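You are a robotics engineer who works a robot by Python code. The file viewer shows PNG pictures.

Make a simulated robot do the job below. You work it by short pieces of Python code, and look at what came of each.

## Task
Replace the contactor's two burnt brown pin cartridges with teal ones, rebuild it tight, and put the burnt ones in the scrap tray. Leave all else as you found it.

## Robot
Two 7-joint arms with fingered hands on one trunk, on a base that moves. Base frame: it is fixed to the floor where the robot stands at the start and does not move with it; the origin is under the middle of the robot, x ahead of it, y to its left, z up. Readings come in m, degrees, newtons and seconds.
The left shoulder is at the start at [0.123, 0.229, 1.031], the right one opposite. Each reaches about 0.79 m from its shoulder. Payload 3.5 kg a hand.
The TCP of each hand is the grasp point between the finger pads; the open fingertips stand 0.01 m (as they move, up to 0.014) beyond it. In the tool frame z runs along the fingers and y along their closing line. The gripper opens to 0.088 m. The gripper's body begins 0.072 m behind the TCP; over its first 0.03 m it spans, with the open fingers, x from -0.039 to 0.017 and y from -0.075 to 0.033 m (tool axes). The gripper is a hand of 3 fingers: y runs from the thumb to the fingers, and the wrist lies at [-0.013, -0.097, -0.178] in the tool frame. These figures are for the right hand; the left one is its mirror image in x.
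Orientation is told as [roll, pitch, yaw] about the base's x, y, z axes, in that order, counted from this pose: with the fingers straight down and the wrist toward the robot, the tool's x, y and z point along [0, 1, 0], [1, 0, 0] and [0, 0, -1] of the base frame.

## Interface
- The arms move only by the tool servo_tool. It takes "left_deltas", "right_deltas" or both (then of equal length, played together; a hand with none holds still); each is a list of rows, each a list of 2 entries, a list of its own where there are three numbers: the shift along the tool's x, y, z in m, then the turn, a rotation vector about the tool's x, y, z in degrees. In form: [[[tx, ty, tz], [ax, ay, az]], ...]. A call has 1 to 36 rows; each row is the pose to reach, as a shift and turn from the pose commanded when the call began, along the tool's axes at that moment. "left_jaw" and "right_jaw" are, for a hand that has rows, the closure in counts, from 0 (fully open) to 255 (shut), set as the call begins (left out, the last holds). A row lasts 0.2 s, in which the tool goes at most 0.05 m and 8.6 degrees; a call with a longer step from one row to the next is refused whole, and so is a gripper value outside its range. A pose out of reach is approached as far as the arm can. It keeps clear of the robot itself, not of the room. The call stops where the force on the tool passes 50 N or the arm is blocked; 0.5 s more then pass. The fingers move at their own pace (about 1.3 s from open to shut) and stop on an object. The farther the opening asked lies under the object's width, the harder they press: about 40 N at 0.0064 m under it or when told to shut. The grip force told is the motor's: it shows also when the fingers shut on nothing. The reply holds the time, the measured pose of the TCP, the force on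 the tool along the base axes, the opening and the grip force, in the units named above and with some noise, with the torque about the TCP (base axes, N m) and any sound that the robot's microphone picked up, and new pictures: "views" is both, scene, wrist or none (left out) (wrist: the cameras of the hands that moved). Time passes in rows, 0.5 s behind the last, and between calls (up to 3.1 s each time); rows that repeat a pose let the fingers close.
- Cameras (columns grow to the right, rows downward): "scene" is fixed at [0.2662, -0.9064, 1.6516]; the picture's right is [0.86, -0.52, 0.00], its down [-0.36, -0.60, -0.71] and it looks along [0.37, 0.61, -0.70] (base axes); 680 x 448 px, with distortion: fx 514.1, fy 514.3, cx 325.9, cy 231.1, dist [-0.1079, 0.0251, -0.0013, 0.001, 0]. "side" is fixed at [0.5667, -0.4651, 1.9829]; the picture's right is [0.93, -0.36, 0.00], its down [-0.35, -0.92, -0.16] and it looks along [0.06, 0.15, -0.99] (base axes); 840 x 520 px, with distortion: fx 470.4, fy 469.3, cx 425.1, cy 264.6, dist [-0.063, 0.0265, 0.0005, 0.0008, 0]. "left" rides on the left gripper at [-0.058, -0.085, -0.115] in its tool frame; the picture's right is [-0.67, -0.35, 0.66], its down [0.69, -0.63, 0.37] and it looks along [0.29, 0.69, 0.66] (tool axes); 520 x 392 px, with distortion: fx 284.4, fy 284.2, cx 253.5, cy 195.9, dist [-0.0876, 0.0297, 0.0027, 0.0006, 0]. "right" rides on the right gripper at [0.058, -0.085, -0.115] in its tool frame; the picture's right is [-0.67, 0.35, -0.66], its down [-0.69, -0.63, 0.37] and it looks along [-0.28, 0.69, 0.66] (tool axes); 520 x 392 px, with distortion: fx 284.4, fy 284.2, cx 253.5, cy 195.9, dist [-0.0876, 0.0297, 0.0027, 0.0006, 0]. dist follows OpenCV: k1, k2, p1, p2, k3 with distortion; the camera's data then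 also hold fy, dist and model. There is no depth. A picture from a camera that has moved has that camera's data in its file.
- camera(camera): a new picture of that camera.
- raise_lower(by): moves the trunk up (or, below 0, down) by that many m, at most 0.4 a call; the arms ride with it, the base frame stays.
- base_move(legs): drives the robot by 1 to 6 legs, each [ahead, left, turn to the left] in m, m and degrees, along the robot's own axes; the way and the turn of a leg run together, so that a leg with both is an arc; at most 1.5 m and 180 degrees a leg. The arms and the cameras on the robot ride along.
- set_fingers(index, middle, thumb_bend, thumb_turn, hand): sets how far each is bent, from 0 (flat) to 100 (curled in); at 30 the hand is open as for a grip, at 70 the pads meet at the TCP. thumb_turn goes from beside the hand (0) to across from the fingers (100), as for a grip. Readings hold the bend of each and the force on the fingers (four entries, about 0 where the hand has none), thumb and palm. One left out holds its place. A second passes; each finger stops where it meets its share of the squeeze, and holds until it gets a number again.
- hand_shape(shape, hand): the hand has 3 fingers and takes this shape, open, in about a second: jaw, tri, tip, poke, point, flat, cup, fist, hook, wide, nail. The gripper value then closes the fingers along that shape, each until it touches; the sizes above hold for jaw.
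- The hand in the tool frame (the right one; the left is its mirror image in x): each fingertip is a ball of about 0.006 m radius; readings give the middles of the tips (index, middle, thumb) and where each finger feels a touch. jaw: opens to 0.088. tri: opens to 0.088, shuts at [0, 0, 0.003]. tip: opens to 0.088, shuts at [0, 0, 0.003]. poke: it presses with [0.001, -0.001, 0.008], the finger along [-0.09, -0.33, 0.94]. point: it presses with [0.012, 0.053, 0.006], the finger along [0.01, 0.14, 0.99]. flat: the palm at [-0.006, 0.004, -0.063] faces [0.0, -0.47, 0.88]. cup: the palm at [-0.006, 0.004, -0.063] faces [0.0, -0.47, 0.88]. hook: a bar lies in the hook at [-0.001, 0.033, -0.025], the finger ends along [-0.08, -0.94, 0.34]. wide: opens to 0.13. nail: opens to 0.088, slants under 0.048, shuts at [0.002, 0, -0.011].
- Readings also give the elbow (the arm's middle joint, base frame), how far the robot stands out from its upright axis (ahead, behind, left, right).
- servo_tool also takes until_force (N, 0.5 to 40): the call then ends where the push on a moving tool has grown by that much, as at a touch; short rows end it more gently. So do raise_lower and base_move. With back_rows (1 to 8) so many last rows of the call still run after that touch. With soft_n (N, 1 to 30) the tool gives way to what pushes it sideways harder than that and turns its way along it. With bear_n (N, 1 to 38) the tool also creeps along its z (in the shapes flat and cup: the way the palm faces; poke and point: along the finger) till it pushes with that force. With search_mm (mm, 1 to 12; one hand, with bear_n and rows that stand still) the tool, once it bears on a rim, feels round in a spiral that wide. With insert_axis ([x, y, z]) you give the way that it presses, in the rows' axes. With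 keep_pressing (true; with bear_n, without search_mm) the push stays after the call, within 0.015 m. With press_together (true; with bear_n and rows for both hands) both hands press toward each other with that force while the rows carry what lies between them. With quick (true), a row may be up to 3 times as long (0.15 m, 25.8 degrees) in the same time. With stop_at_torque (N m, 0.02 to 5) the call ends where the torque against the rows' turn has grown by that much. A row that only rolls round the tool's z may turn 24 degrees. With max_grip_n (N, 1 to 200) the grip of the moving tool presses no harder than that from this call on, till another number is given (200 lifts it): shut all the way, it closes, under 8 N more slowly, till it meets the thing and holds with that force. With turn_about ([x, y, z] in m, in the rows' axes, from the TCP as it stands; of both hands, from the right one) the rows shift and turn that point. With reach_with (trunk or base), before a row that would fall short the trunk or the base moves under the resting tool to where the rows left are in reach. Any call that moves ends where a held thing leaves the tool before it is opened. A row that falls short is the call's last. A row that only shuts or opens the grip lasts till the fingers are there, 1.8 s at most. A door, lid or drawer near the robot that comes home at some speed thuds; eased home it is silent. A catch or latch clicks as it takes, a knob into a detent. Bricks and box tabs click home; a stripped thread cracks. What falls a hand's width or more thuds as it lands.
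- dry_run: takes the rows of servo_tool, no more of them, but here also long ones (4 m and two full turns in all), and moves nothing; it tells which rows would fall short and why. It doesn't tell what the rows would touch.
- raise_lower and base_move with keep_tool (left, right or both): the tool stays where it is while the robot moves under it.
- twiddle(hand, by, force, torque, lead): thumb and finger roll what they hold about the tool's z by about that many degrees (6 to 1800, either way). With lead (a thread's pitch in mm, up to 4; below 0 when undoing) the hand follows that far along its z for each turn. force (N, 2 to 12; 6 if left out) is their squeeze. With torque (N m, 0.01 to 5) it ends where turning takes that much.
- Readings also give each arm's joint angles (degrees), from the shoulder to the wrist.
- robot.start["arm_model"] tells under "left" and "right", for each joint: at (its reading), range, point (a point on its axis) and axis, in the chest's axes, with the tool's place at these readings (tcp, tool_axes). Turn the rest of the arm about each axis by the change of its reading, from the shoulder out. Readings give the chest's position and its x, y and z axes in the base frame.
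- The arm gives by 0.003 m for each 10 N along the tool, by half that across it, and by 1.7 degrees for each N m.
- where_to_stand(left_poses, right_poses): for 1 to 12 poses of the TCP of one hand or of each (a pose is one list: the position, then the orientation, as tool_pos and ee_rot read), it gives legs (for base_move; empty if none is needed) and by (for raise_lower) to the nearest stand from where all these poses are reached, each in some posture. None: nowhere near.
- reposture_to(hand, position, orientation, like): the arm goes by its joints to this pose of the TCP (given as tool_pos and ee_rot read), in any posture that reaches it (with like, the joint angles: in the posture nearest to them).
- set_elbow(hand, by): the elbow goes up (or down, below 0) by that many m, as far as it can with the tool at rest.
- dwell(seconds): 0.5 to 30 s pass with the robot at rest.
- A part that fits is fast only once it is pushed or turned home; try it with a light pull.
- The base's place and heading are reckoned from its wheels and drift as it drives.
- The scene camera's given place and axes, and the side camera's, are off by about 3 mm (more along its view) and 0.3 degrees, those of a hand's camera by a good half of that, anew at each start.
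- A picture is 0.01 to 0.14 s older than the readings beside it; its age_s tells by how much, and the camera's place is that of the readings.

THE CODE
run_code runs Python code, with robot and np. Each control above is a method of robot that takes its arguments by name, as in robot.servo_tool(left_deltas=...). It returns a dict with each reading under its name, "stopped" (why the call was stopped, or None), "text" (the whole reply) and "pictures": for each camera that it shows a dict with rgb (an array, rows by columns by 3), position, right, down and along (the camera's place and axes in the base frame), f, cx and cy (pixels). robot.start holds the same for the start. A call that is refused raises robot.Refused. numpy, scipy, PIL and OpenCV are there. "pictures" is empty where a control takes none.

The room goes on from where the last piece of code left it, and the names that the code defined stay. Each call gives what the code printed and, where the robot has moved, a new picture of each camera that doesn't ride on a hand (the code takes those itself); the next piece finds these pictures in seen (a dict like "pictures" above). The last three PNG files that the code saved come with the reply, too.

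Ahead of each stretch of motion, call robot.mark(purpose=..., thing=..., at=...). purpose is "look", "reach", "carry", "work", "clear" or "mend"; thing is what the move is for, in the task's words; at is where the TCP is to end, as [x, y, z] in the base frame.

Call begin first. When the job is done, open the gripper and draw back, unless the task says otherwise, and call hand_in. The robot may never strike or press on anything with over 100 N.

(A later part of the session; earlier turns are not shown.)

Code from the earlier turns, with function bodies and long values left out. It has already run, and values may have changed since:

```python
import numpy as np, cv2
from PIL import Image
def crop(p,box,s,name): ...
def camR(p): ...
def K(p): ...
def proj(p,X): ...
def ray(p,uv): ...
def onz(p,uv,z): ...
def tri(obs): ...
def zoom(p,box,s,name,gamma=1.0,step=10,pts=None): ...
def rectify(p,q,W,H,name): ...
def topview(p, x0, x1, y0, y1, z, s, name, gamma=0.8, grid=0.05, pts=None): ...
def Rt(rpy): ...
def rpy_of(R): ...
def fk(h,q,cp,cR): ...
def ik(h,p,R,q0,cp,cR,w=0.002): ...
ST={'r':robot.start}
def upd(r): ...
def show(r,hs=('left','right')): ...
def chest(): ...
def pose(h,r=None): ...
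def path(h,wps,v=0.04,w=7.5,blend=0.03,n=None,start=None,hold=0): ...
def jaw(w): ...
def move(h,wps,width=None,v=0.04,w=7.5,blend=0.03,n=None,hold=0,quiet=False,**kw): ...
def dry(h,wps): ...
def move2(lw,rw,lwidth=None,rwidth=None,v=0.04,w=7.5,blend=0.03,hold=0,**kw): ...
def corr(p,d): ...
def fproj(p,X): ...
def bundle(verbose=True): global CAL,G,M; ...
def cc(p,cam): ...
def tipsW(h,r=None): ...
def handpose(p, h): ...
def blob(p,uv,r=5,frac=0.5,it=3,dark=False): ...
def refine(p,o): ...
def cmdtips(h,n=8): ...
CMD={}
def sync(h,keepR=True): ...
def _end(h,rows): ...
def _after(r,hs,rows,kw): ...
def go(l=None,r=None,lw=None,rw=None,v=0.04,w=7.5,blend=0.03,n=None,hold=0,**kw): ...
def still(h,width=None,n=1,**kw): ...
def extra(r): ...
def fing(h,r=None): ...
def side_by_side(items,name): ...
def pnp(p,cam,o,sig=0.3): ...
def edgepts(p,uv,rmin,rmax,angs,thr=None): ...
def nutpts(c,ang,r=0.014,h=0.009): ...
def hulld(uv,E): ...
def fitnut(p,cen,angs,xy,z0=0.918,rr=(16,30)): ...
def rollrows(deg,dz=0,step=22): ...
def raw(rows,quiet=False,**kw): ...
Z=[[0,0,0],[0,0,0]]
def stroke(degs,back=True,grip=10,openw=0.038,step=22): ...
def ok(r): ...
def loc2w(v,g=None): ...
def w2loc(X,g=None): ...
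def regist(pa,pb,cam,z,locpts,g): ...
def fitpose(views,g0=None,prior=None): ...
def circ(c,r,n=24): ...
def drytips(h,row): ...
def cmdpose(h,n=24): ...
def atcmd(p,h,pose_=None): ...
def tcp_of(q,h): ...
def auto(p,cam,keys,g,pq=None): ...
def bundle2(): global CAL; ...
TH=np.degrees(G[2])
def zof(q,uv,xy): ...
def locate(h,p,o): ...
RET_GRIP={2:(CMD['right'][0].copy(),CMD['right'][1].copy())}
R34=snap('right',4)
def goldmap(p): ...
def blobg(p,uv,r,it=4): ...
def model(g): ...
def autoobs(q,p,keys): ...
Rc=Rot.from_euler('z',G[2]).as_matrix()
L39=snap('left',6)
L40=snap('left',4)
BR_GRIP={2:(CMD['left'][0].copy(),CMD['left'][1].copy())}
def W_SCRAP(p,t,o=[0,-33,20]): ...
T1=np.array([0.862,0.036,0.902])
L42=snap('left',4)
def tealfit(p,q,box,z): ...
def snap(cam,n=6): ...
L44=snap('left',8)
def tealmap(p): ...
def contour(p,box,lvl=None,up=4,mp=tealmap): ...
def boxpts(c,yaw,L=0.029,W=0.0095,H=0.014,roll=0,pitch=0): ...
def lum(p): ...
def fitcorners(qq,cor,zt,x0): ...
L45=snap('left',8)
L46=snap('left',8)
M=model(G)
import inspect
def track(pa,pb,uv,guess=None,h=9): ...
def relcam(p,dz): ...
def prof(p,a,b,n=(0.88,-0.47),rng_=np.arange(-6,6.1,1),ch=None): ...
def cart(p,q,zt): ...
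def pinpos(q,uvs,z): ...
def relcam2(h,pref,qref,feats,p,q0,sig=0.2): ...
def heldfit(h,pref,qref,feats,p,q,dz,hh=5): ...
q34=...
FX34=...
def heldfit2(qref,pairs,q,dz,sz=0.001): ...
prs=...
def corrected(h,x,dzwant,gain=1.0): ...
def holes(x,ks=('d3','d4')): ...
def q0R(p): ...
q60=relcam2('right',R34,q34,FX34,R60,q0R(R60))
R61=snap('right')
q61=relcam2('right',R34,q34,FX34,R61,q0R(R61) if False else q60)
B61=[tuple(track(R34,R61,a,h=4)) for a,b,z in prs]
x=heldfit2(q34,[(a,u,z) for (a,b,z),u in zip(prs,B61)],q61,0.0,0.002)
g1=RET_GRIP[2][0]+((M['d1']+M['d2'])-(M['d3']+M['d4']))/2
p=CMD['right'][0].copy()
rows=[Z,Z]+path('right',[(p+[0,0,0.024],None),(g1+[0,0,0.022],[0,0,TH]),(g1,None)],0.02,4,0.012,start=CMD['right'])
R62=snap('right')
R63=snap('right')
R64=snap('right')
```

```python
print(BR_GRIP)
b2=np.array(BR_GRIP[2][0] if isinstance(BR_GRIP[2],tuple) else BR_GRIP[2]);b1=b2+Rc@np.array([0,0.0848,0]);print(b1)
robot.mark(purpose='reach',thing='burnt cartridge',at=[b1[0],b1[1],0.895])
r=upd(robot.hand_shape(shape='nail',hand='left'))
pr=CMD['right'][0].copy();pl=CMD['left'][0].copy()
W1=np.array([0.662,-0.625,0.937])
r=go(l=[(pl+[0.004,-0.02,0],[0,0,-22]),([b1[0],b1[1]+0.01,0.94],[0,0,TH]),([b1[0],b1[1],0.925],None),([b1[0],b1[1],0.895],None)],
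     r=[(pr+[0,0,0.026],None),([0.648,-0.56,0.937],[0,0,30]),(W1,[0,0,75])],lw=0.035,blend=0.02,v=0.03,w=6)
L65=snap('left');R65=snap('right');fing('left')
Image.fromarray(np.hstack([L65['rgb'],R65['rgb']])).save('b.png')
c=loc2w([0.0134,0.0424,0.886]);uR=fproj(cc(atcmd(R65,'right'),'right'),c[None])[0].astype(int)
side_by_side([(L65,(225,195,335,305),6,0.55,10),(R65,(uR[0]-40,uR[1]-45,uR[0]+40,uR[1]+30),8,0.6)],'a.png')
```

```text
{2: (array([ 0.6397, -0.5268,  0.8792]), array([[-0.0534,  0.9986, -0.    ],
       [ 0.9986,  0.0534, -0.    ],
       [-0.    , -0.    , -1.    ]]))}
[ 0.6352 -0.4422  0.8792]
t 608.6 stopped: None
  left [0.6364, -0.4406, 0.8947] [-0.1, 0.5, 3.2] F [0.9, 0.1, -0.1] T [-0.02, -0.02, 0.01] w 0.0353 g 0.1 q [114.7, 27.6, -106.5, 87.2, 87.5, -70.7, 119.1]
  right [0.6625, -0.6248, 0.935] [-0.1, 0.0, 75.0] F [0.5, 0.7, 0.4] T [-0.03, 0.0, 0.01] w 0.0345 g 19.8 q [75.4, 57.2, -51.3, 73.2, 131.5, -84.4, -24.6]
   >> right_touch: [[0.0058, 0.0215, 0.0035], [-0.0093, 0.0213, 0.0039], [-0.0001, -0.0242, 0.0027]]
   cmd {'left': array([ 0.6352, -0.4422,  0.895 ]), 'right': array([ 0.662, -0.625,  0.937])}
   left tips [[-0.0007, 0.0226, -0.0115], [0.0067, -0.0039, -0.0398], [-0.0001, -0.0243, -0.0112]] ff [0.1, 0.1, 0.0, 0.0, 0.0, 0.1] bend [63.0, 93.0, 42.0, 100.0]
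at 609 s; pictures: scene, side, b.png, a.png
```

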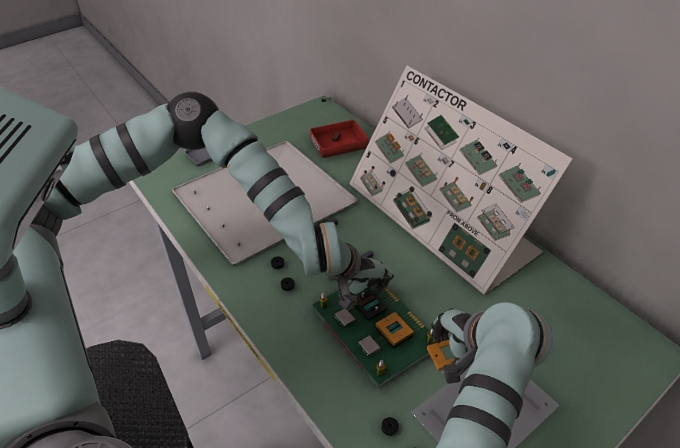

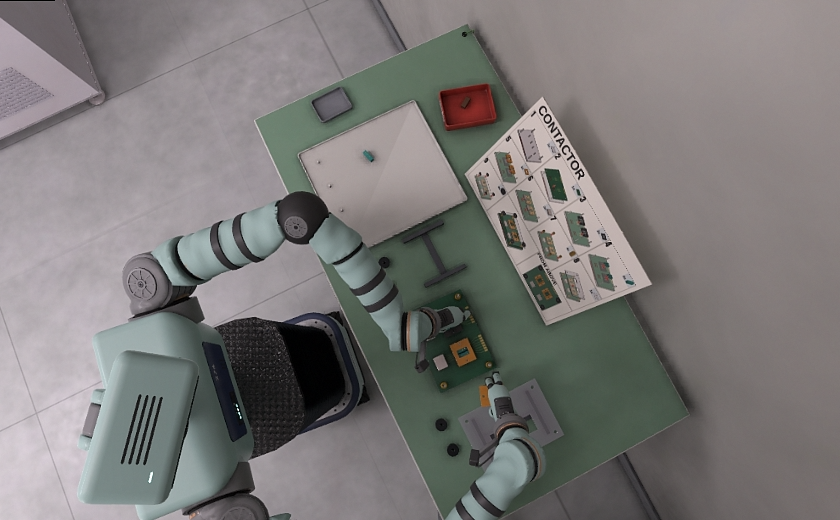

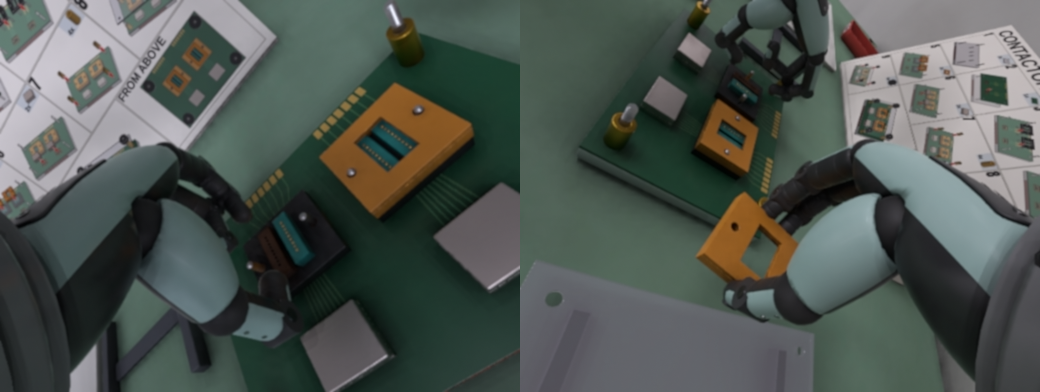

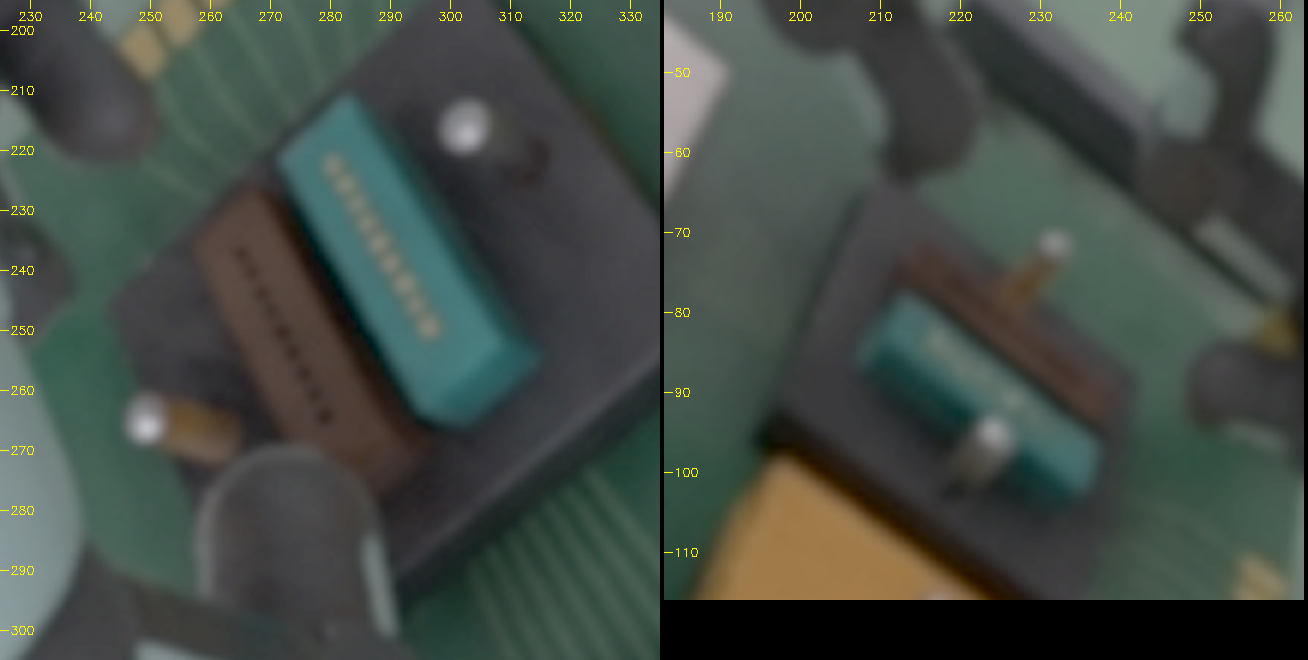

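```python
zoom(L65,(230,0,520,392),3,'a.png',0.7,20,pts=fproj(cc(atcmd(L65,'left'),'left'),np.array([M[k] for k in M])))
side_by_side([(L39,(215,195,325,305),6,0.55,10),(L40,(215,195,325,305),6,0.55,10)],'b.png')
```

```text
at 609 s; pictures: a.png, b.png
```

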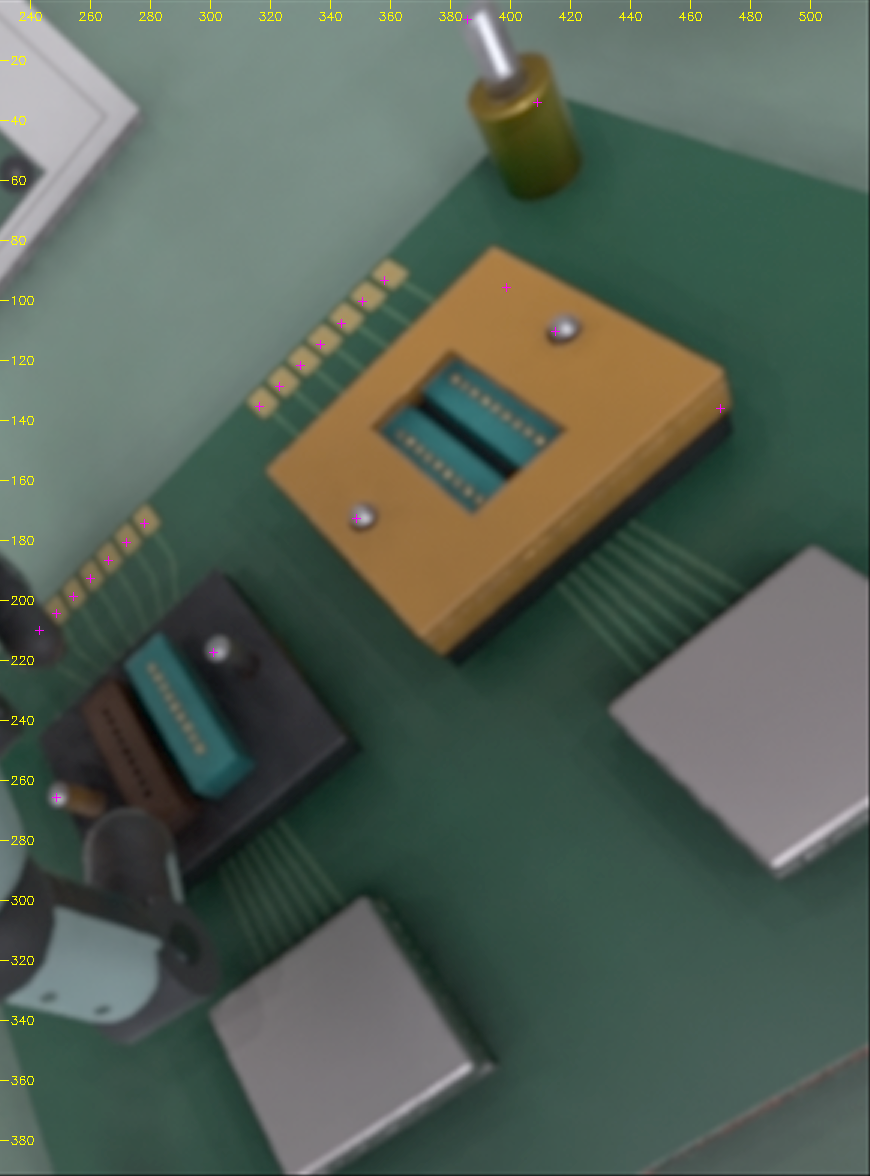

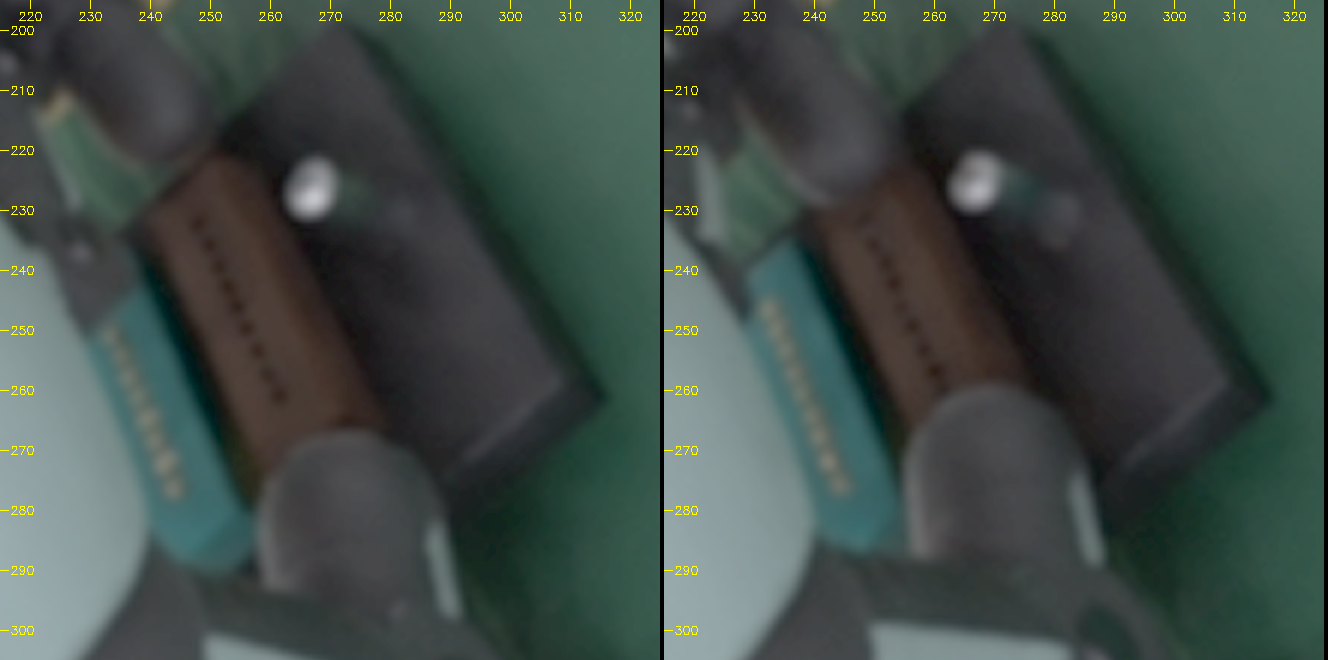

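```python
O65={'C':(389.5,3.5),'d4':(417.7,109),'d3':(350.7,171.8),'d2':(302.6,216.2),'d1':(249.2,265.2),'q7':(360,91),'q1':(317.3,134.3),'p7':(278.8,173.3),'p4':(260.5,192.3)}
q65,e,b=locate('left',L65,O65)
pb=[onz(q65,uv,0.8915) for uv in[(264.7,237.3),(279.5,264.3)]];cb=(pb[0]+pb[1])/2;print('brown',w2loc(cb),'teal',pinpos(q65,[(280,222.5),(297,250.3)],0.892))
tc=tcp_of(q65,'left')[0];print('brown-tcp now',cb-tc)
q39=cc(atcmd(L39,'left',(np.array([0.6397,-0.5268,0.8805]),Rt([0,0,TH]))),'left');q39=pnp(atcmd(L39,'left',(np.array([0.6397,-0.5268,0.8805]),Rt([0,0,TH]))),'left',{'d4':(266.7,226.3),'s2nr':(308.5,258.5),'s2fr':(271,198)})
pb=[onz(q39,uv,0.8915) for uv in[(248.2,231.8),(261.5,261.2)]];print('then',(pb[0]+pb[1])/2-tcp_of(q39,'left')[0],tcp_of(q39,'left')[0])
```

```text
pnp [-0.0005  0.0002  0.0015 -0.0026  0.0005 -0.0029] 0.86
true-cmd [ 0.0007  0.0011 -0.0009] [-0.08  0.07  3.26]
brown [0.0139 0.0418 0.8915] teal [array([0.0235, 0.0294]), array([0.0032, 0.0291])]
brown-tcp now [-0.0005 -0.0009 -0.0026]
pnp [-0.0003 -0.0006  0.0009  0.001  -0.0001  0.0003] 0.44
then [-0.0012 -0.0001  0.0111] [ 0.6409 -0.5268  0.8804]
at 609 s; pictures: none, as the robot has not moved
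```

```python
p=CMD['left'][0].copy();t=p+[0.0001,-0.0008,0]
robot.mark(purpose='reach',thing='burnt cartridge',at=[t[0],t[1],0.880])
r=go(l=[([t[0],t[1],0.887],None),([t[0],t[1],0.877],None)],v=0.003,blend=0,until_force=3)
L66=snap('left');fing('left')
if 0.878<CMD['left'][0][2]<0.8825:
    robot.mark(purpose='work',thing='burnt cartridge',at=[t[0],t[1],0.897])
    r=still('left',0,4,max_grip_n=10,bear_n=3);fing('left');BR_GRIP[1]=CMD['left']
L67=snap('left');R67=snap('right')
side_by_side([(L66,(215,195,325,305),6,0.55,10),(L67,(215,195,325,305),6,0.55,10)],'b.png')
```

```text
t 610.5 stopped: stopped in row 7 (left hand): the force on the tool changed by as much as was asked; the commanded pose now lies on the row's line, as far along as the tool got
  left [0.6365, -0.4437, 0.8801] [0.0, 0.5, 3.2] F [-0.3, 0.2, 1.2] T [-0.02, -0.05, 0.0] w 0.0351 g 0.0 q [113.2, 26.4, -106.8, 86.0, 85.9, -70.2, 119.5]
   >> left_touch: [[-0.0041, 0.021, -0.0051], -, -]
   >> right_touch: [[0.006, 0.0213, 0.0025], [-0.0092, 0.0216, 0.0039], [0.0, -0.023, 0.0024]]
   >> stopped in row 7 (left hand): the force on the tool changed by as much as was asked; the commanded pose now lies on the row's line, as far along as the tool got
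   cmd {'left': array([ 0.6371, -0.4418,  0.8804])}
   left tips [[-0.0007, 0.0226, -0.0115], [0.0067, -0.0039, -0.0398], [-0.0013, -0.0243, -0.0108]] ff [1.4, 0.0, 0.0, 0.0, 0.1, 0.0] bend [63.0, 93.0, 42.0, 100.0]
t 612.6 stopped: None
  left [0.6367, -0.4421, 0.8811] [-0.1, 0.5, 3.2] F [-1.3, 0.5, 2.0] T [-0.04, 0.0, -0.02] w 0.0249 g 10.4 q [113.1, 26.6, -106.7, 86.0, 86.0, -70.1, 119.3]
   >> left_mean force: [-0.64, 0.32, 3.49]
   >> left_touch: [[-0.0001, 0.0137, -0.0078], -, [0.0001, -0.0154, -0.0067]]
   >> right_mean force: [-0.3, 0.37, 0.06]
   >> right_touch: [[0.0043, 0.0211, 0.0037], [-0.0084, 0.021, 0.0031], [0.0008, -0.0236, 0.0034]]
   left tips [[-0.0013, 0.0176, -0.0113], [0.0069, -0.0022, -0.0485], [-0.0018, -0.0201, -0.0114]] ff [8.9, 0.0, 0.1, 0.0, 9.7, 0.1] bend [70.0, 100.0, 50.0, 100.0]
at 613 s; pictures: scene, side, b.png
```

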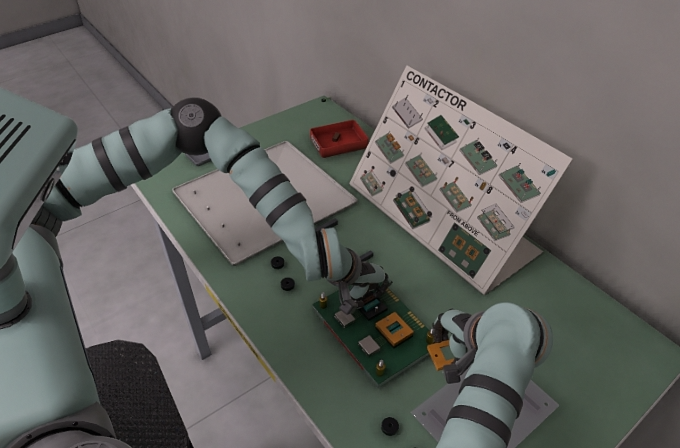

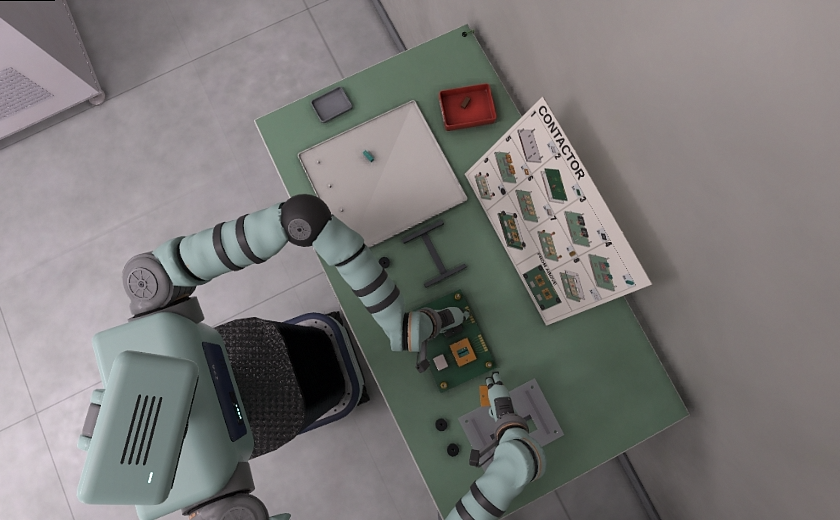

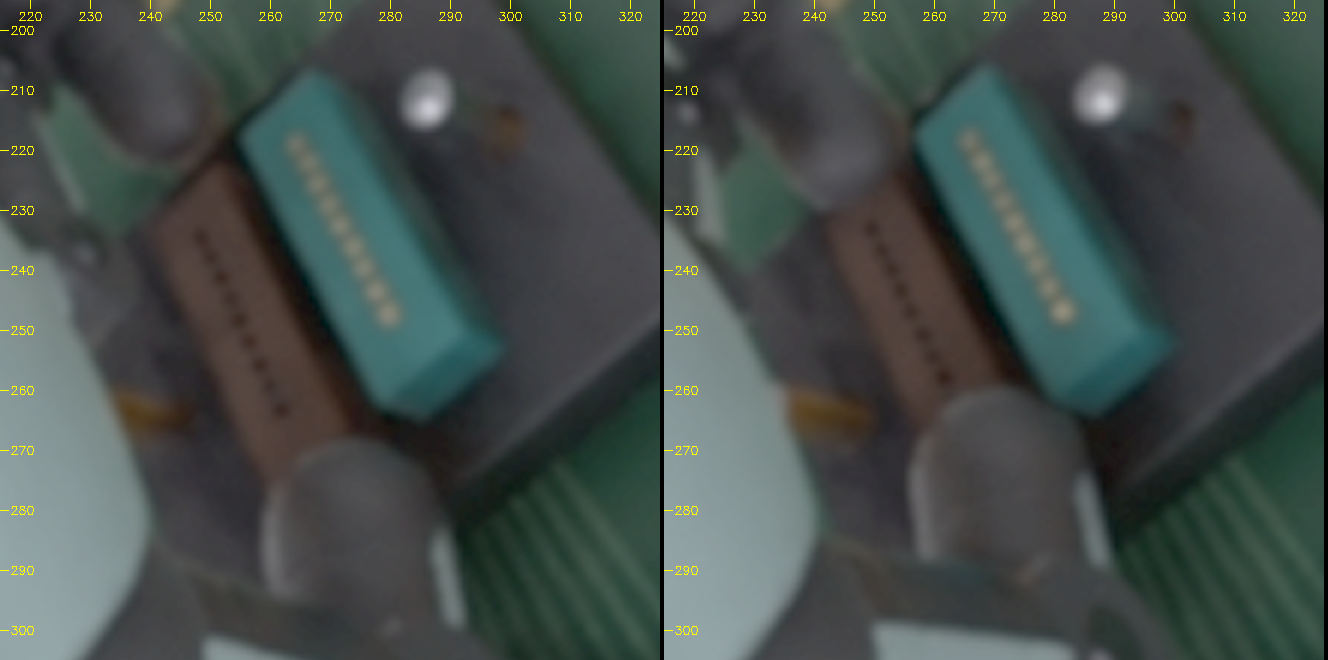

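```python
p=CMD['left'][0].copy()
r=go(l=[(p+[0,0,0.017],None)],v=0.004,until_force=11)
L68=snap('left');R68=snap('right');fing('left')
side_by_side([(L68,(225,195,335,305),6,0.55,10),(R68,(uR[0]-40,uR[1]-45,uR[0]+40,uR[1]+30),8,0.6)],'a.png')
S68=snap('scene');D68=snap('side')
side_by_side([(S68,(300,110,380,165),8,0.8,10),(D68,(430,75,505,140),7,0.8,10)],'b.png');print(T1)
```

```text
t 614.1 stopped: None
  left [0.6377, -0.4414, 0.8976] [0.0, 0.5, 3.2] F [-0.4, 1.0, 0.0] T [-0.01, 0.05, 0.03] w 0.0242 g 9.8 q [114.6, 27.7, -105.9, 86.7, 87.9, -71.1, 118.4]
   >> left_touch: [[0.0013, 0.0142, -0.0072], -, [0.0012, -0.016, -0.0054]]
   >> right_touch: [[0.0039, 0.0219, 0.0026], [-0.0088, 0.022, 0.0038], [-0.0014, -0.022, 0.0022]]
   cmd {'left': array([ 0.6373, -0.4424,  0.8969])}
   left tips [[-0.0015, 0.0167, -0.0114], [0.0069, -0.0022, -0.0485], [-0.0018, -0.0201, -0.0114]] ff [7.5, 0.0, 0.1, 0.0, 8.0, 0.1] bend [71.0, 100.0, 50.0, 100.0]
[0.862 0.036 0.902]
at 614 s; pictures: scene, side, a.png, b.png
```

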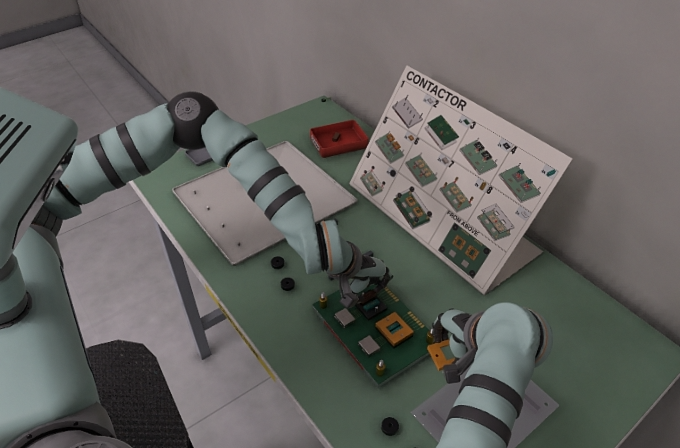

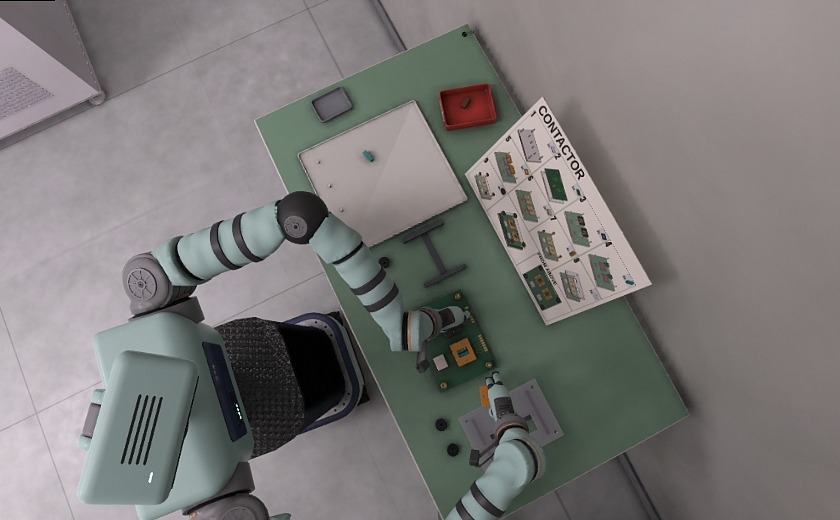

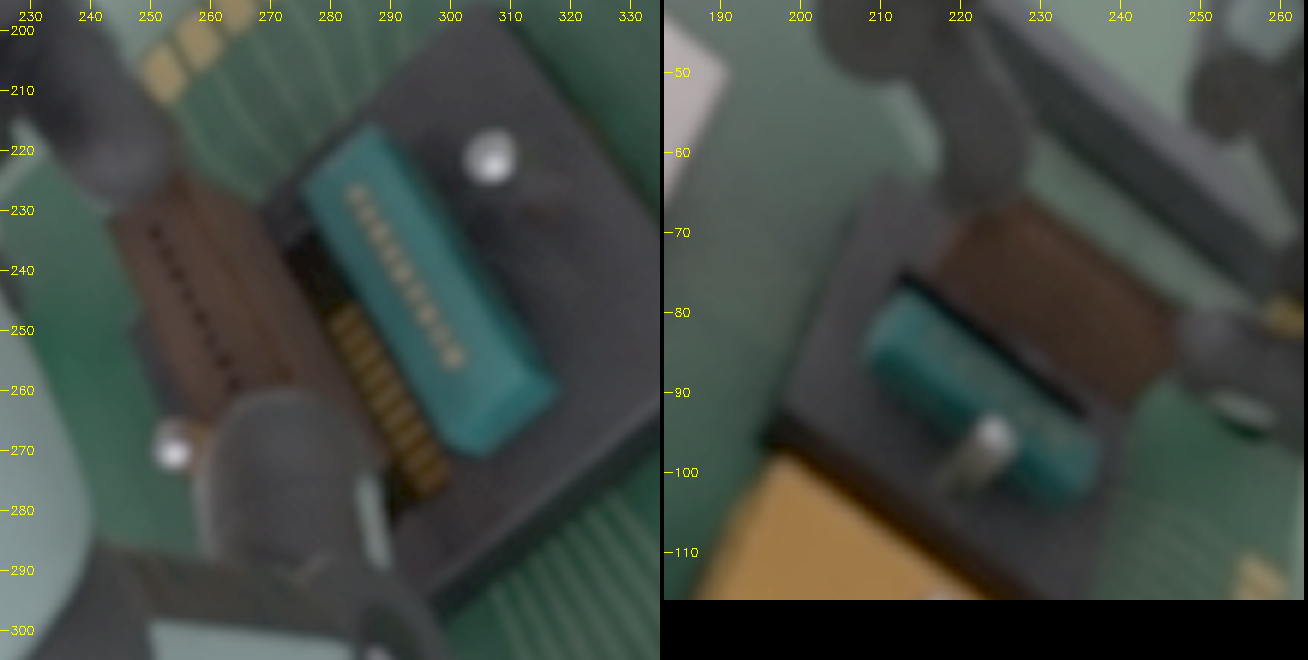

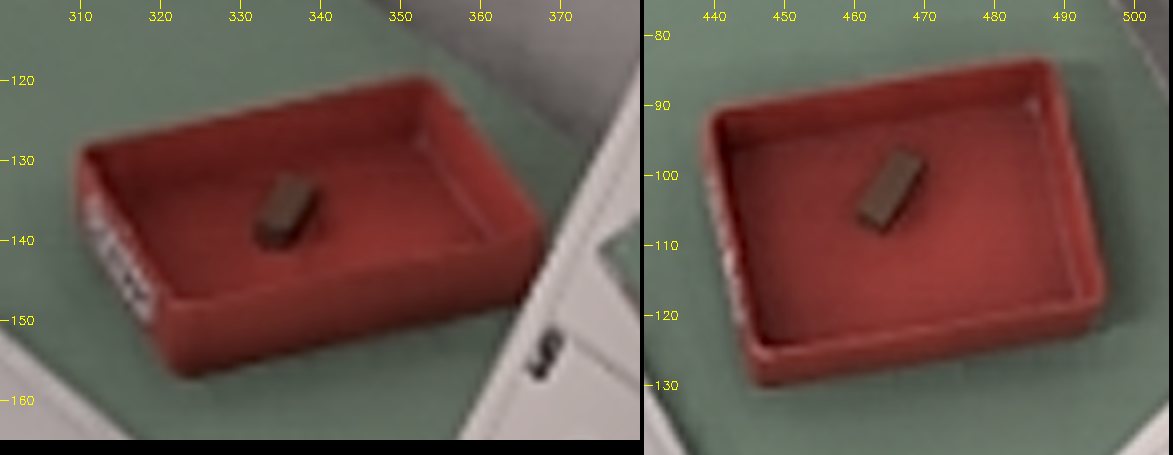

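```python
qs=cc(S68,'scene');qd=cc(D68,'side')
for a,b in [((310,128.5),(438.5,90.5)),((353,119.5),(488,84)),((368,138),(496,118)),((321,148),(445.5,126.5)),((336,135),(465,101.5))]:
    print(tri([(qs,a),(qd,b)]))
p=CMD['left'][0].copy()
T2=T1+[0.0,-0.008,-0.004];o=[0,-29,16]
print('tips',T2+np.array(ST['r']['left_fingertips'])@Rt(o).T)
rows=path('left',W_SCRAP(p,T2,o),0.04,7.5,0.03,start=CMD['left']);print(len(rows))
print(robot.dry_run(left_deltas=rows)['text'])
zoom(L42,(150,150,400,392),4,'a.png',0.7,20)
```

```text
(array([0.8241, 0.1055, 0.8914]), [array([-0.6, -0. ]), array([0.6, 0.1])])
(array([0.945 , 0.0779, 0.8944]), [array([0.4, 0. ]), array([-0.4, -0.1])])
(array([ 0.9282, -0.0164,  0.8959]), [array([0.1, 0. ]), array([-0.1, -0. ])])
(array([0.8018, 0.0065, 0.8969]), [array([0.2, 0. ]), array([-0.2, -0.1])])
(array([0.8784, 0.0605, 0.8778]), [array([-0.2, -0. ]), array([0.2, 0. ])])
tips [[0.8711 0.0291 0.9161]
 [0.8356 0.0276 0.9394]
 [0.8403 0.0199 0.8982]]
18
every row is in reach
left fingertips at the last pose, as now bent (base frame): [[0.87, 0.03, 0.915], [0.834, 0.028, 0.939], [0.839, 0.021, 0.897]]
at 614 s; pictures: scene, side, a.png
```

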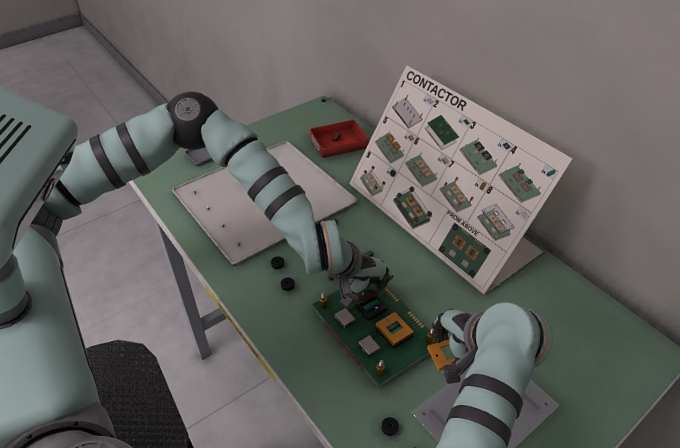

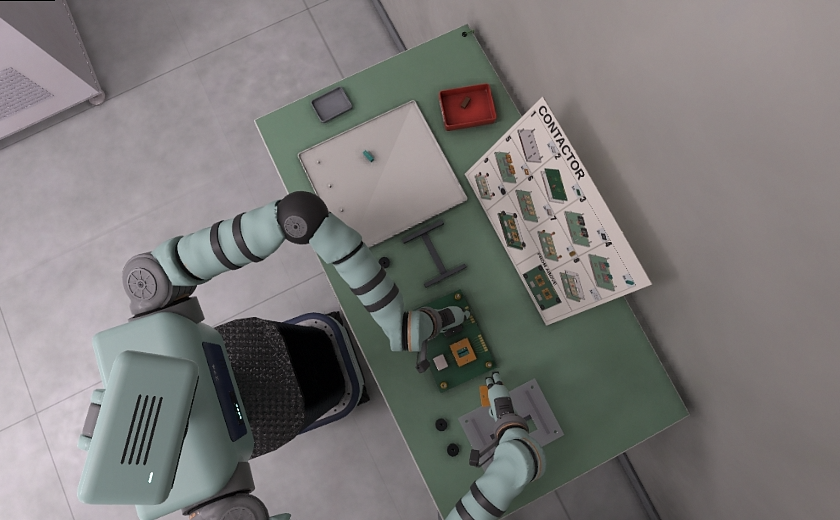

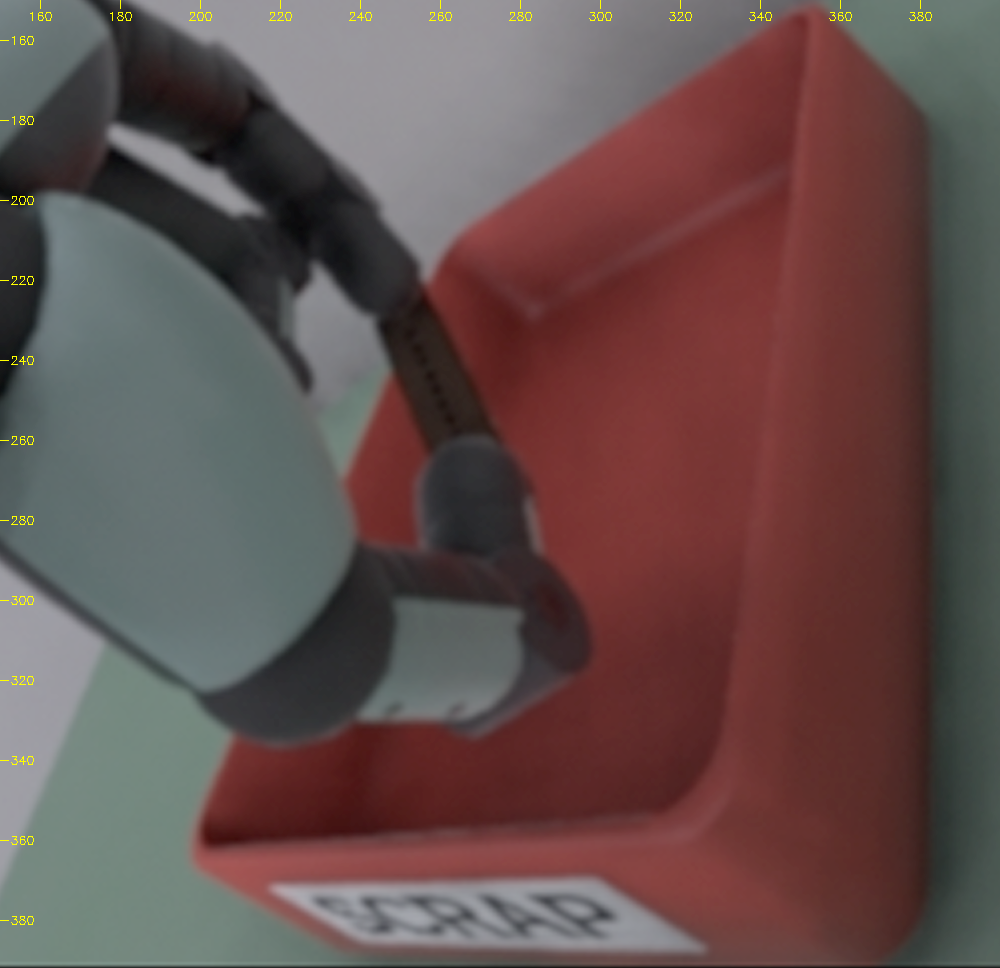

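```python
p=CMD['left'][0].copy();T2=T1+[0.0,-0.003,-0.001];o=[0,-29,16]
robot.mark(purpose='carry',thing='burnt cartridge',at=T2.tolist())
r=go(l=W_SCRAP(p,T2,o))
L69=snap('left');fing('left')
zoom(L69,(150,150,400,392),3,'a.png',0.7,20)
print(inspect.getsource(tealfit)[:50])
D69=snap('side');S69=snap('scene');print(tealfit(D69,cc(D69,'side'),(355,143,383,170),0.873))
```

```text
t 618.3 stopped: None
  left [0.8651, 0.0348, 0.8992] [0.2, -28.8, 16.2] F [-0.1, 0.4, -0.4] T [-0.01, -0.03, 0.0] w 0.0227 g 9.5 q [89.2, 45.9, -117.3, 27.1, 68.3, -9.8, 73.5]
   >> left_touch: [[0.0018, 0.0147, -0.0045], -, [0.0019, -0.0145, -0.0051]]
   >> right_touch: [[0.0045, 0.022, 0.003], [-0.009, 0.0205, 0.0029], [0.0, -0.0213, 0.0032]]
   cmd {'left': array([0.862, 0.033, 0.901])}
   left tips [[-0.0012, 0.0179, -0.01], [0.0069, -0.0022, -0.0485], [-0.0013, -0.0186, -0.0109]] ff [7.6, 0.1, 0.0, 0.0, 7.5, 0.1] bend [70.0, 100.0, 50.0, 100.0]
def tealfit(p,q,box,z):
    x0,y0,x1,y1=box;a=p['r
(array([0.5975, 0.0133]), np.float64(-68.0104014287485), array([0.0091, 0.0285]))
at 618 s; pictures: scene, side, a.png
```

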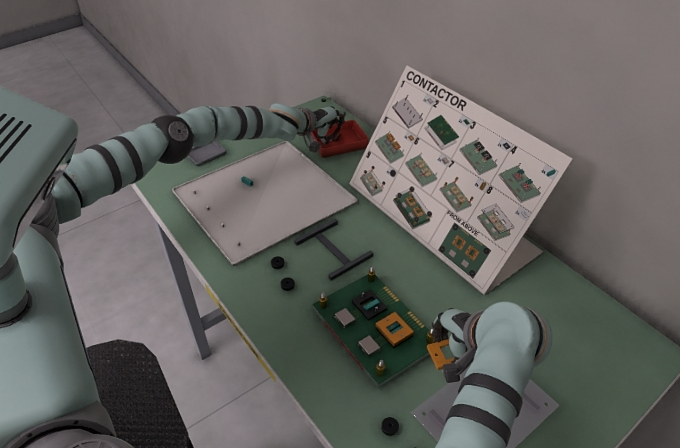

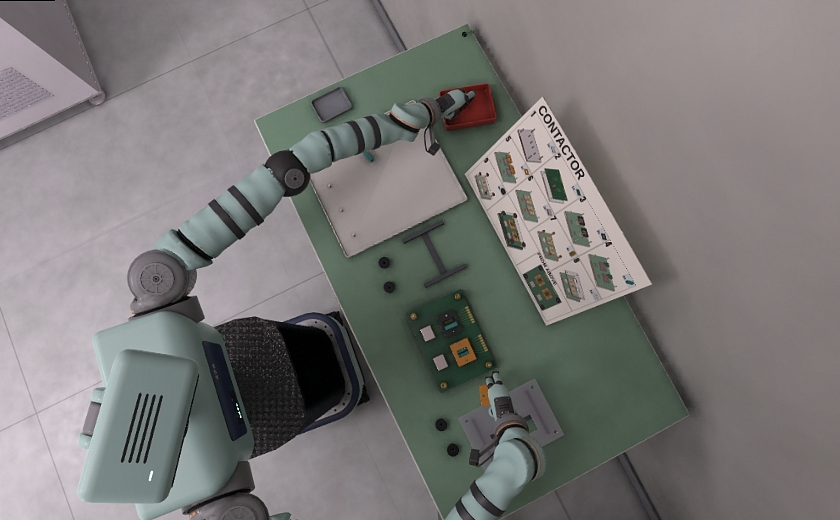

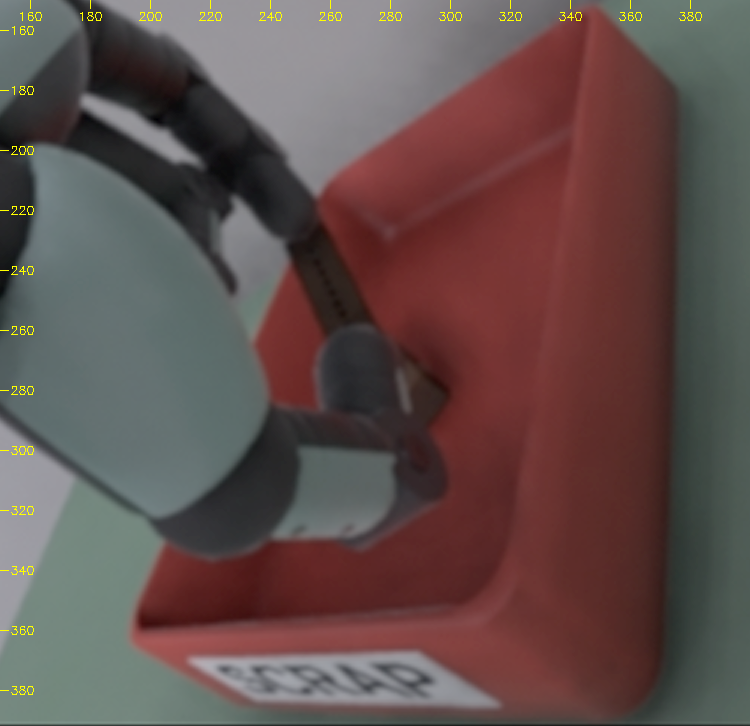

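```python
print(tealfit(D68,cc(D68,'side'),(355,143,383,170),0.873))
p=CMD['left'][0].copy()
t2=np.array([0.598,0.013,0.91]);o2=[0,0,-69]
wps=[(p+[-0.012,0,0.04],None),([0.72,0.03,0.95],[0,-12,-25]),(t2+[0,0,0.02],o2),(t2,None)]
rows=[Z,Z,Z]+path('left',wps,0.04,7.5,0.025,start=CMD['left'])
txt=robot.dry_run(left_deltas=rows)['text'];print(len(rows),txt)
if 'every row is in reach' in txt:
    robot.mark(purpose='clear',thing='burnt cartridge',at=wps[0][0].tolist())
    robot.mark(purpose='reach',thing='teal cartridge',at=t2.tolist())
    r=raw({'left':rows},left_jaw=jaw(0.038))
    r=upd(robot.hand_shape(shape='tip',hand='left'));fing('left')
    L70=snap('left');D70=snap('side');S70=snap('scene')
    side_by_side([(S70,(300,110,380,165),8,0.8,10),(D70,(430,75,505,140),7,0.8,10)],'b.png')
    side_by_side([(L44,(230,190,350,320),5,0.8,10),(L70,(230,190,350,320),5,0.8,10)],'a.png')
```

```text
(array([0.5975, 0.0135]), np.float64(-68.32078210258102), array([0.0102, 0.029 ]))
18 every row is in reach
left fingertips at the last pose, as now bent (base frame): [[0.602, -0.004, 0.92], [0.603, 0.018, 0.959], [0.589, 0.031, 0.921]]
t 623.2 stopped: None
  left [0.596, 0.0163, 0.9111] [-0.2, 0.3, -68.8] F [-0.3, 0.6, 0.7] T [0.02, 0.0, 0.01] w 0.0389 g 0.0 q [105.3, 83.3, -123.9, 70.3, -35.9, 70.0, 67.1]
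   >> right_touch: [[0.0035, 0.0217, 0.0034], [-0.0093, 0.0219, 0.0042], [0.0005, -0.0223, 0.0026]]
   left tips [[-0.0003, 0.0486, 0.0029], [0.0067, -0.0028, -0.0404], [-0.0005, -0.05, 0.0009]] ff [0.1, 0.1, 0.0, 0.0, 0.0, 0.1] bend [33.0, 93.0, 30.0, 97.0]
at 624 s; pictures: scene, side, b.png, a.png
```

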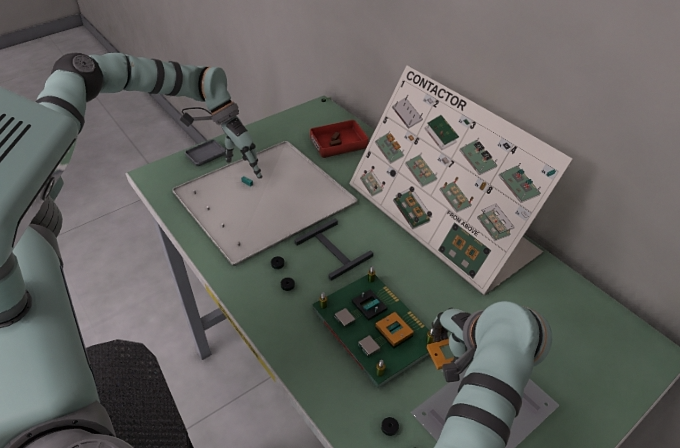

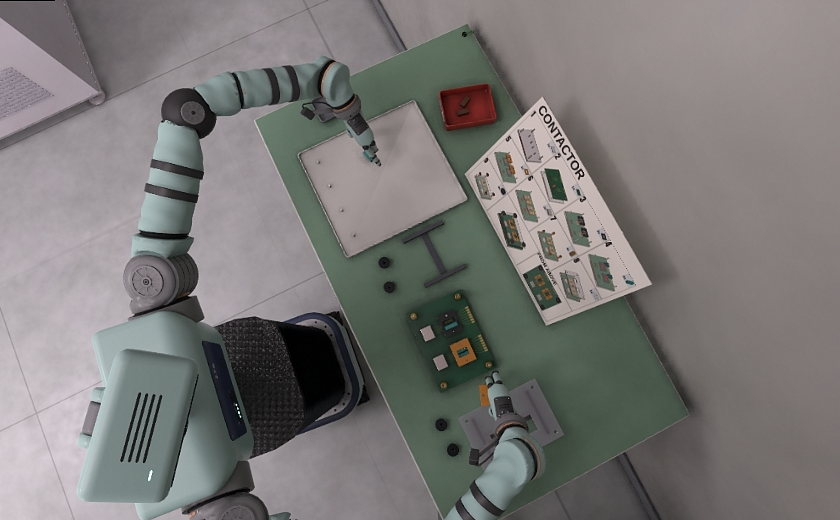

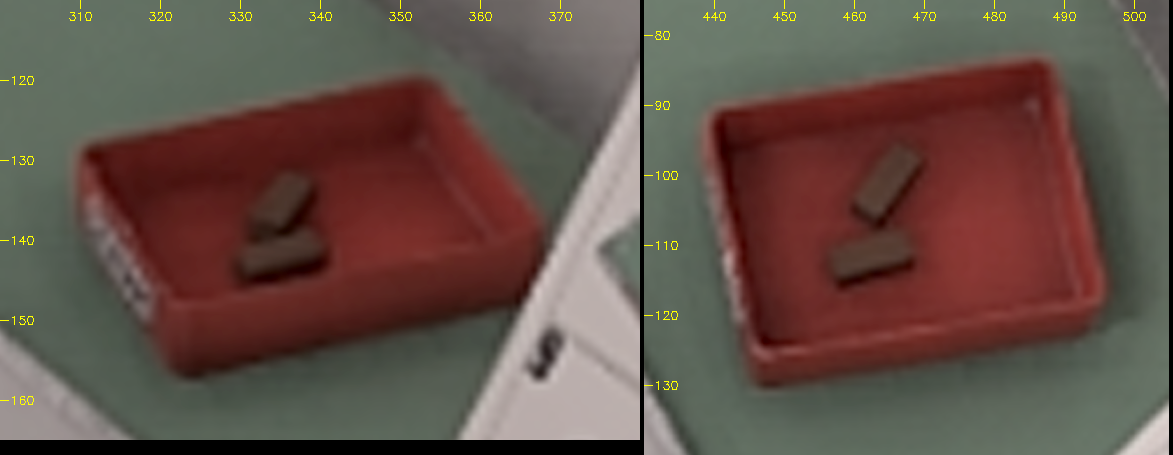

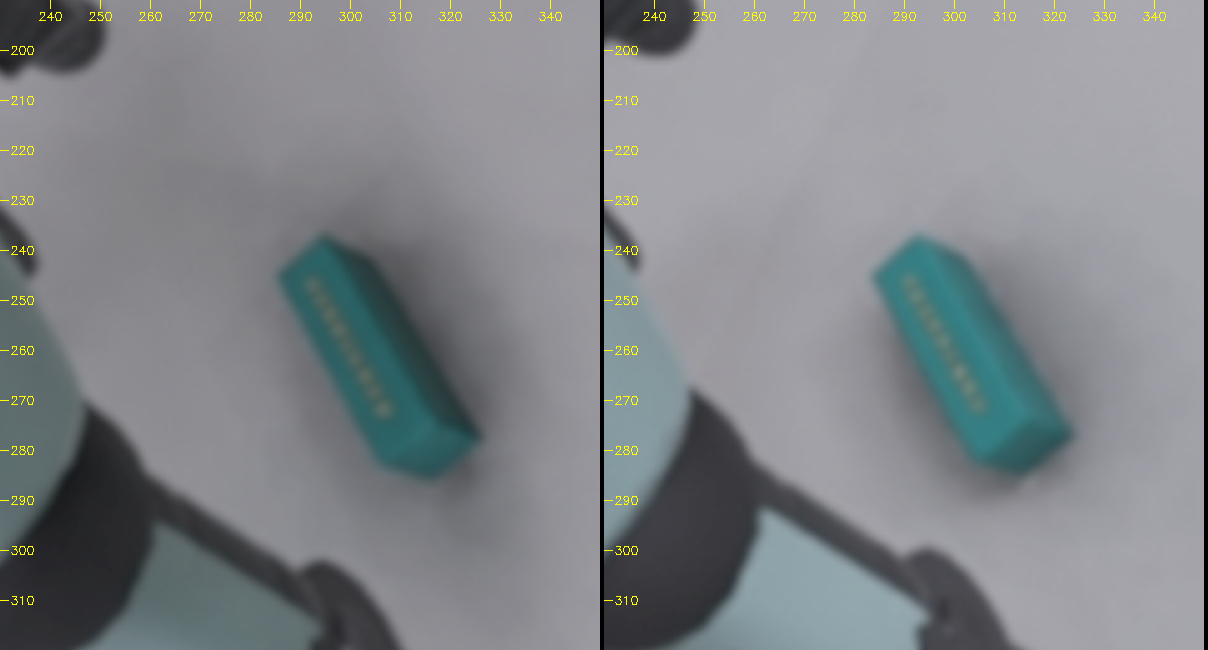

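```python
qq=cc(atcmd(L70,'left'),'left')
cor={0:(283.5,245),1:(293,237),2:(304.5,281.7),3:(315,273),5:(302,241.3),7:(324.5,277),6:(314,285.5)}
for zt in(0.875,0.877,0.879): xx=fitcorners(qq,cor,zt,[0.598,0.013,-69])
side_by_side([(L45,(225,200,325,300),6,0.7,10),(L46,(225,200,325,300),6,0.7,10)],'a.png')
q45=cc(L45,'left');print(tcp_of(q45,'left')[0],tcp_of(cc(L44,'left'),'left')[0],tcp_of(cc(L70,'left'),'left')[0],tcp_of(qq,'left')[0])
```

```text
0.875 [  0.6005   0.0093 -68.8071   0.0298   0.0087   0.0115] 0.47
0.877 [  0.5993   0.0101 -68.8071   0.0294   0.0086   0.0113] 0.47
0.879 [  0.5981   0.011  -68.8071   0.029    0.0085   0.0112] 0.47
[ 0.5659 -0.0627  0.8754] [ 0.5641 -0.0638  0.9098] [0.5968 0.0155 0.912 ] [0.598 0.013 0.91 ]
at 624 s; pictures: a.png
```

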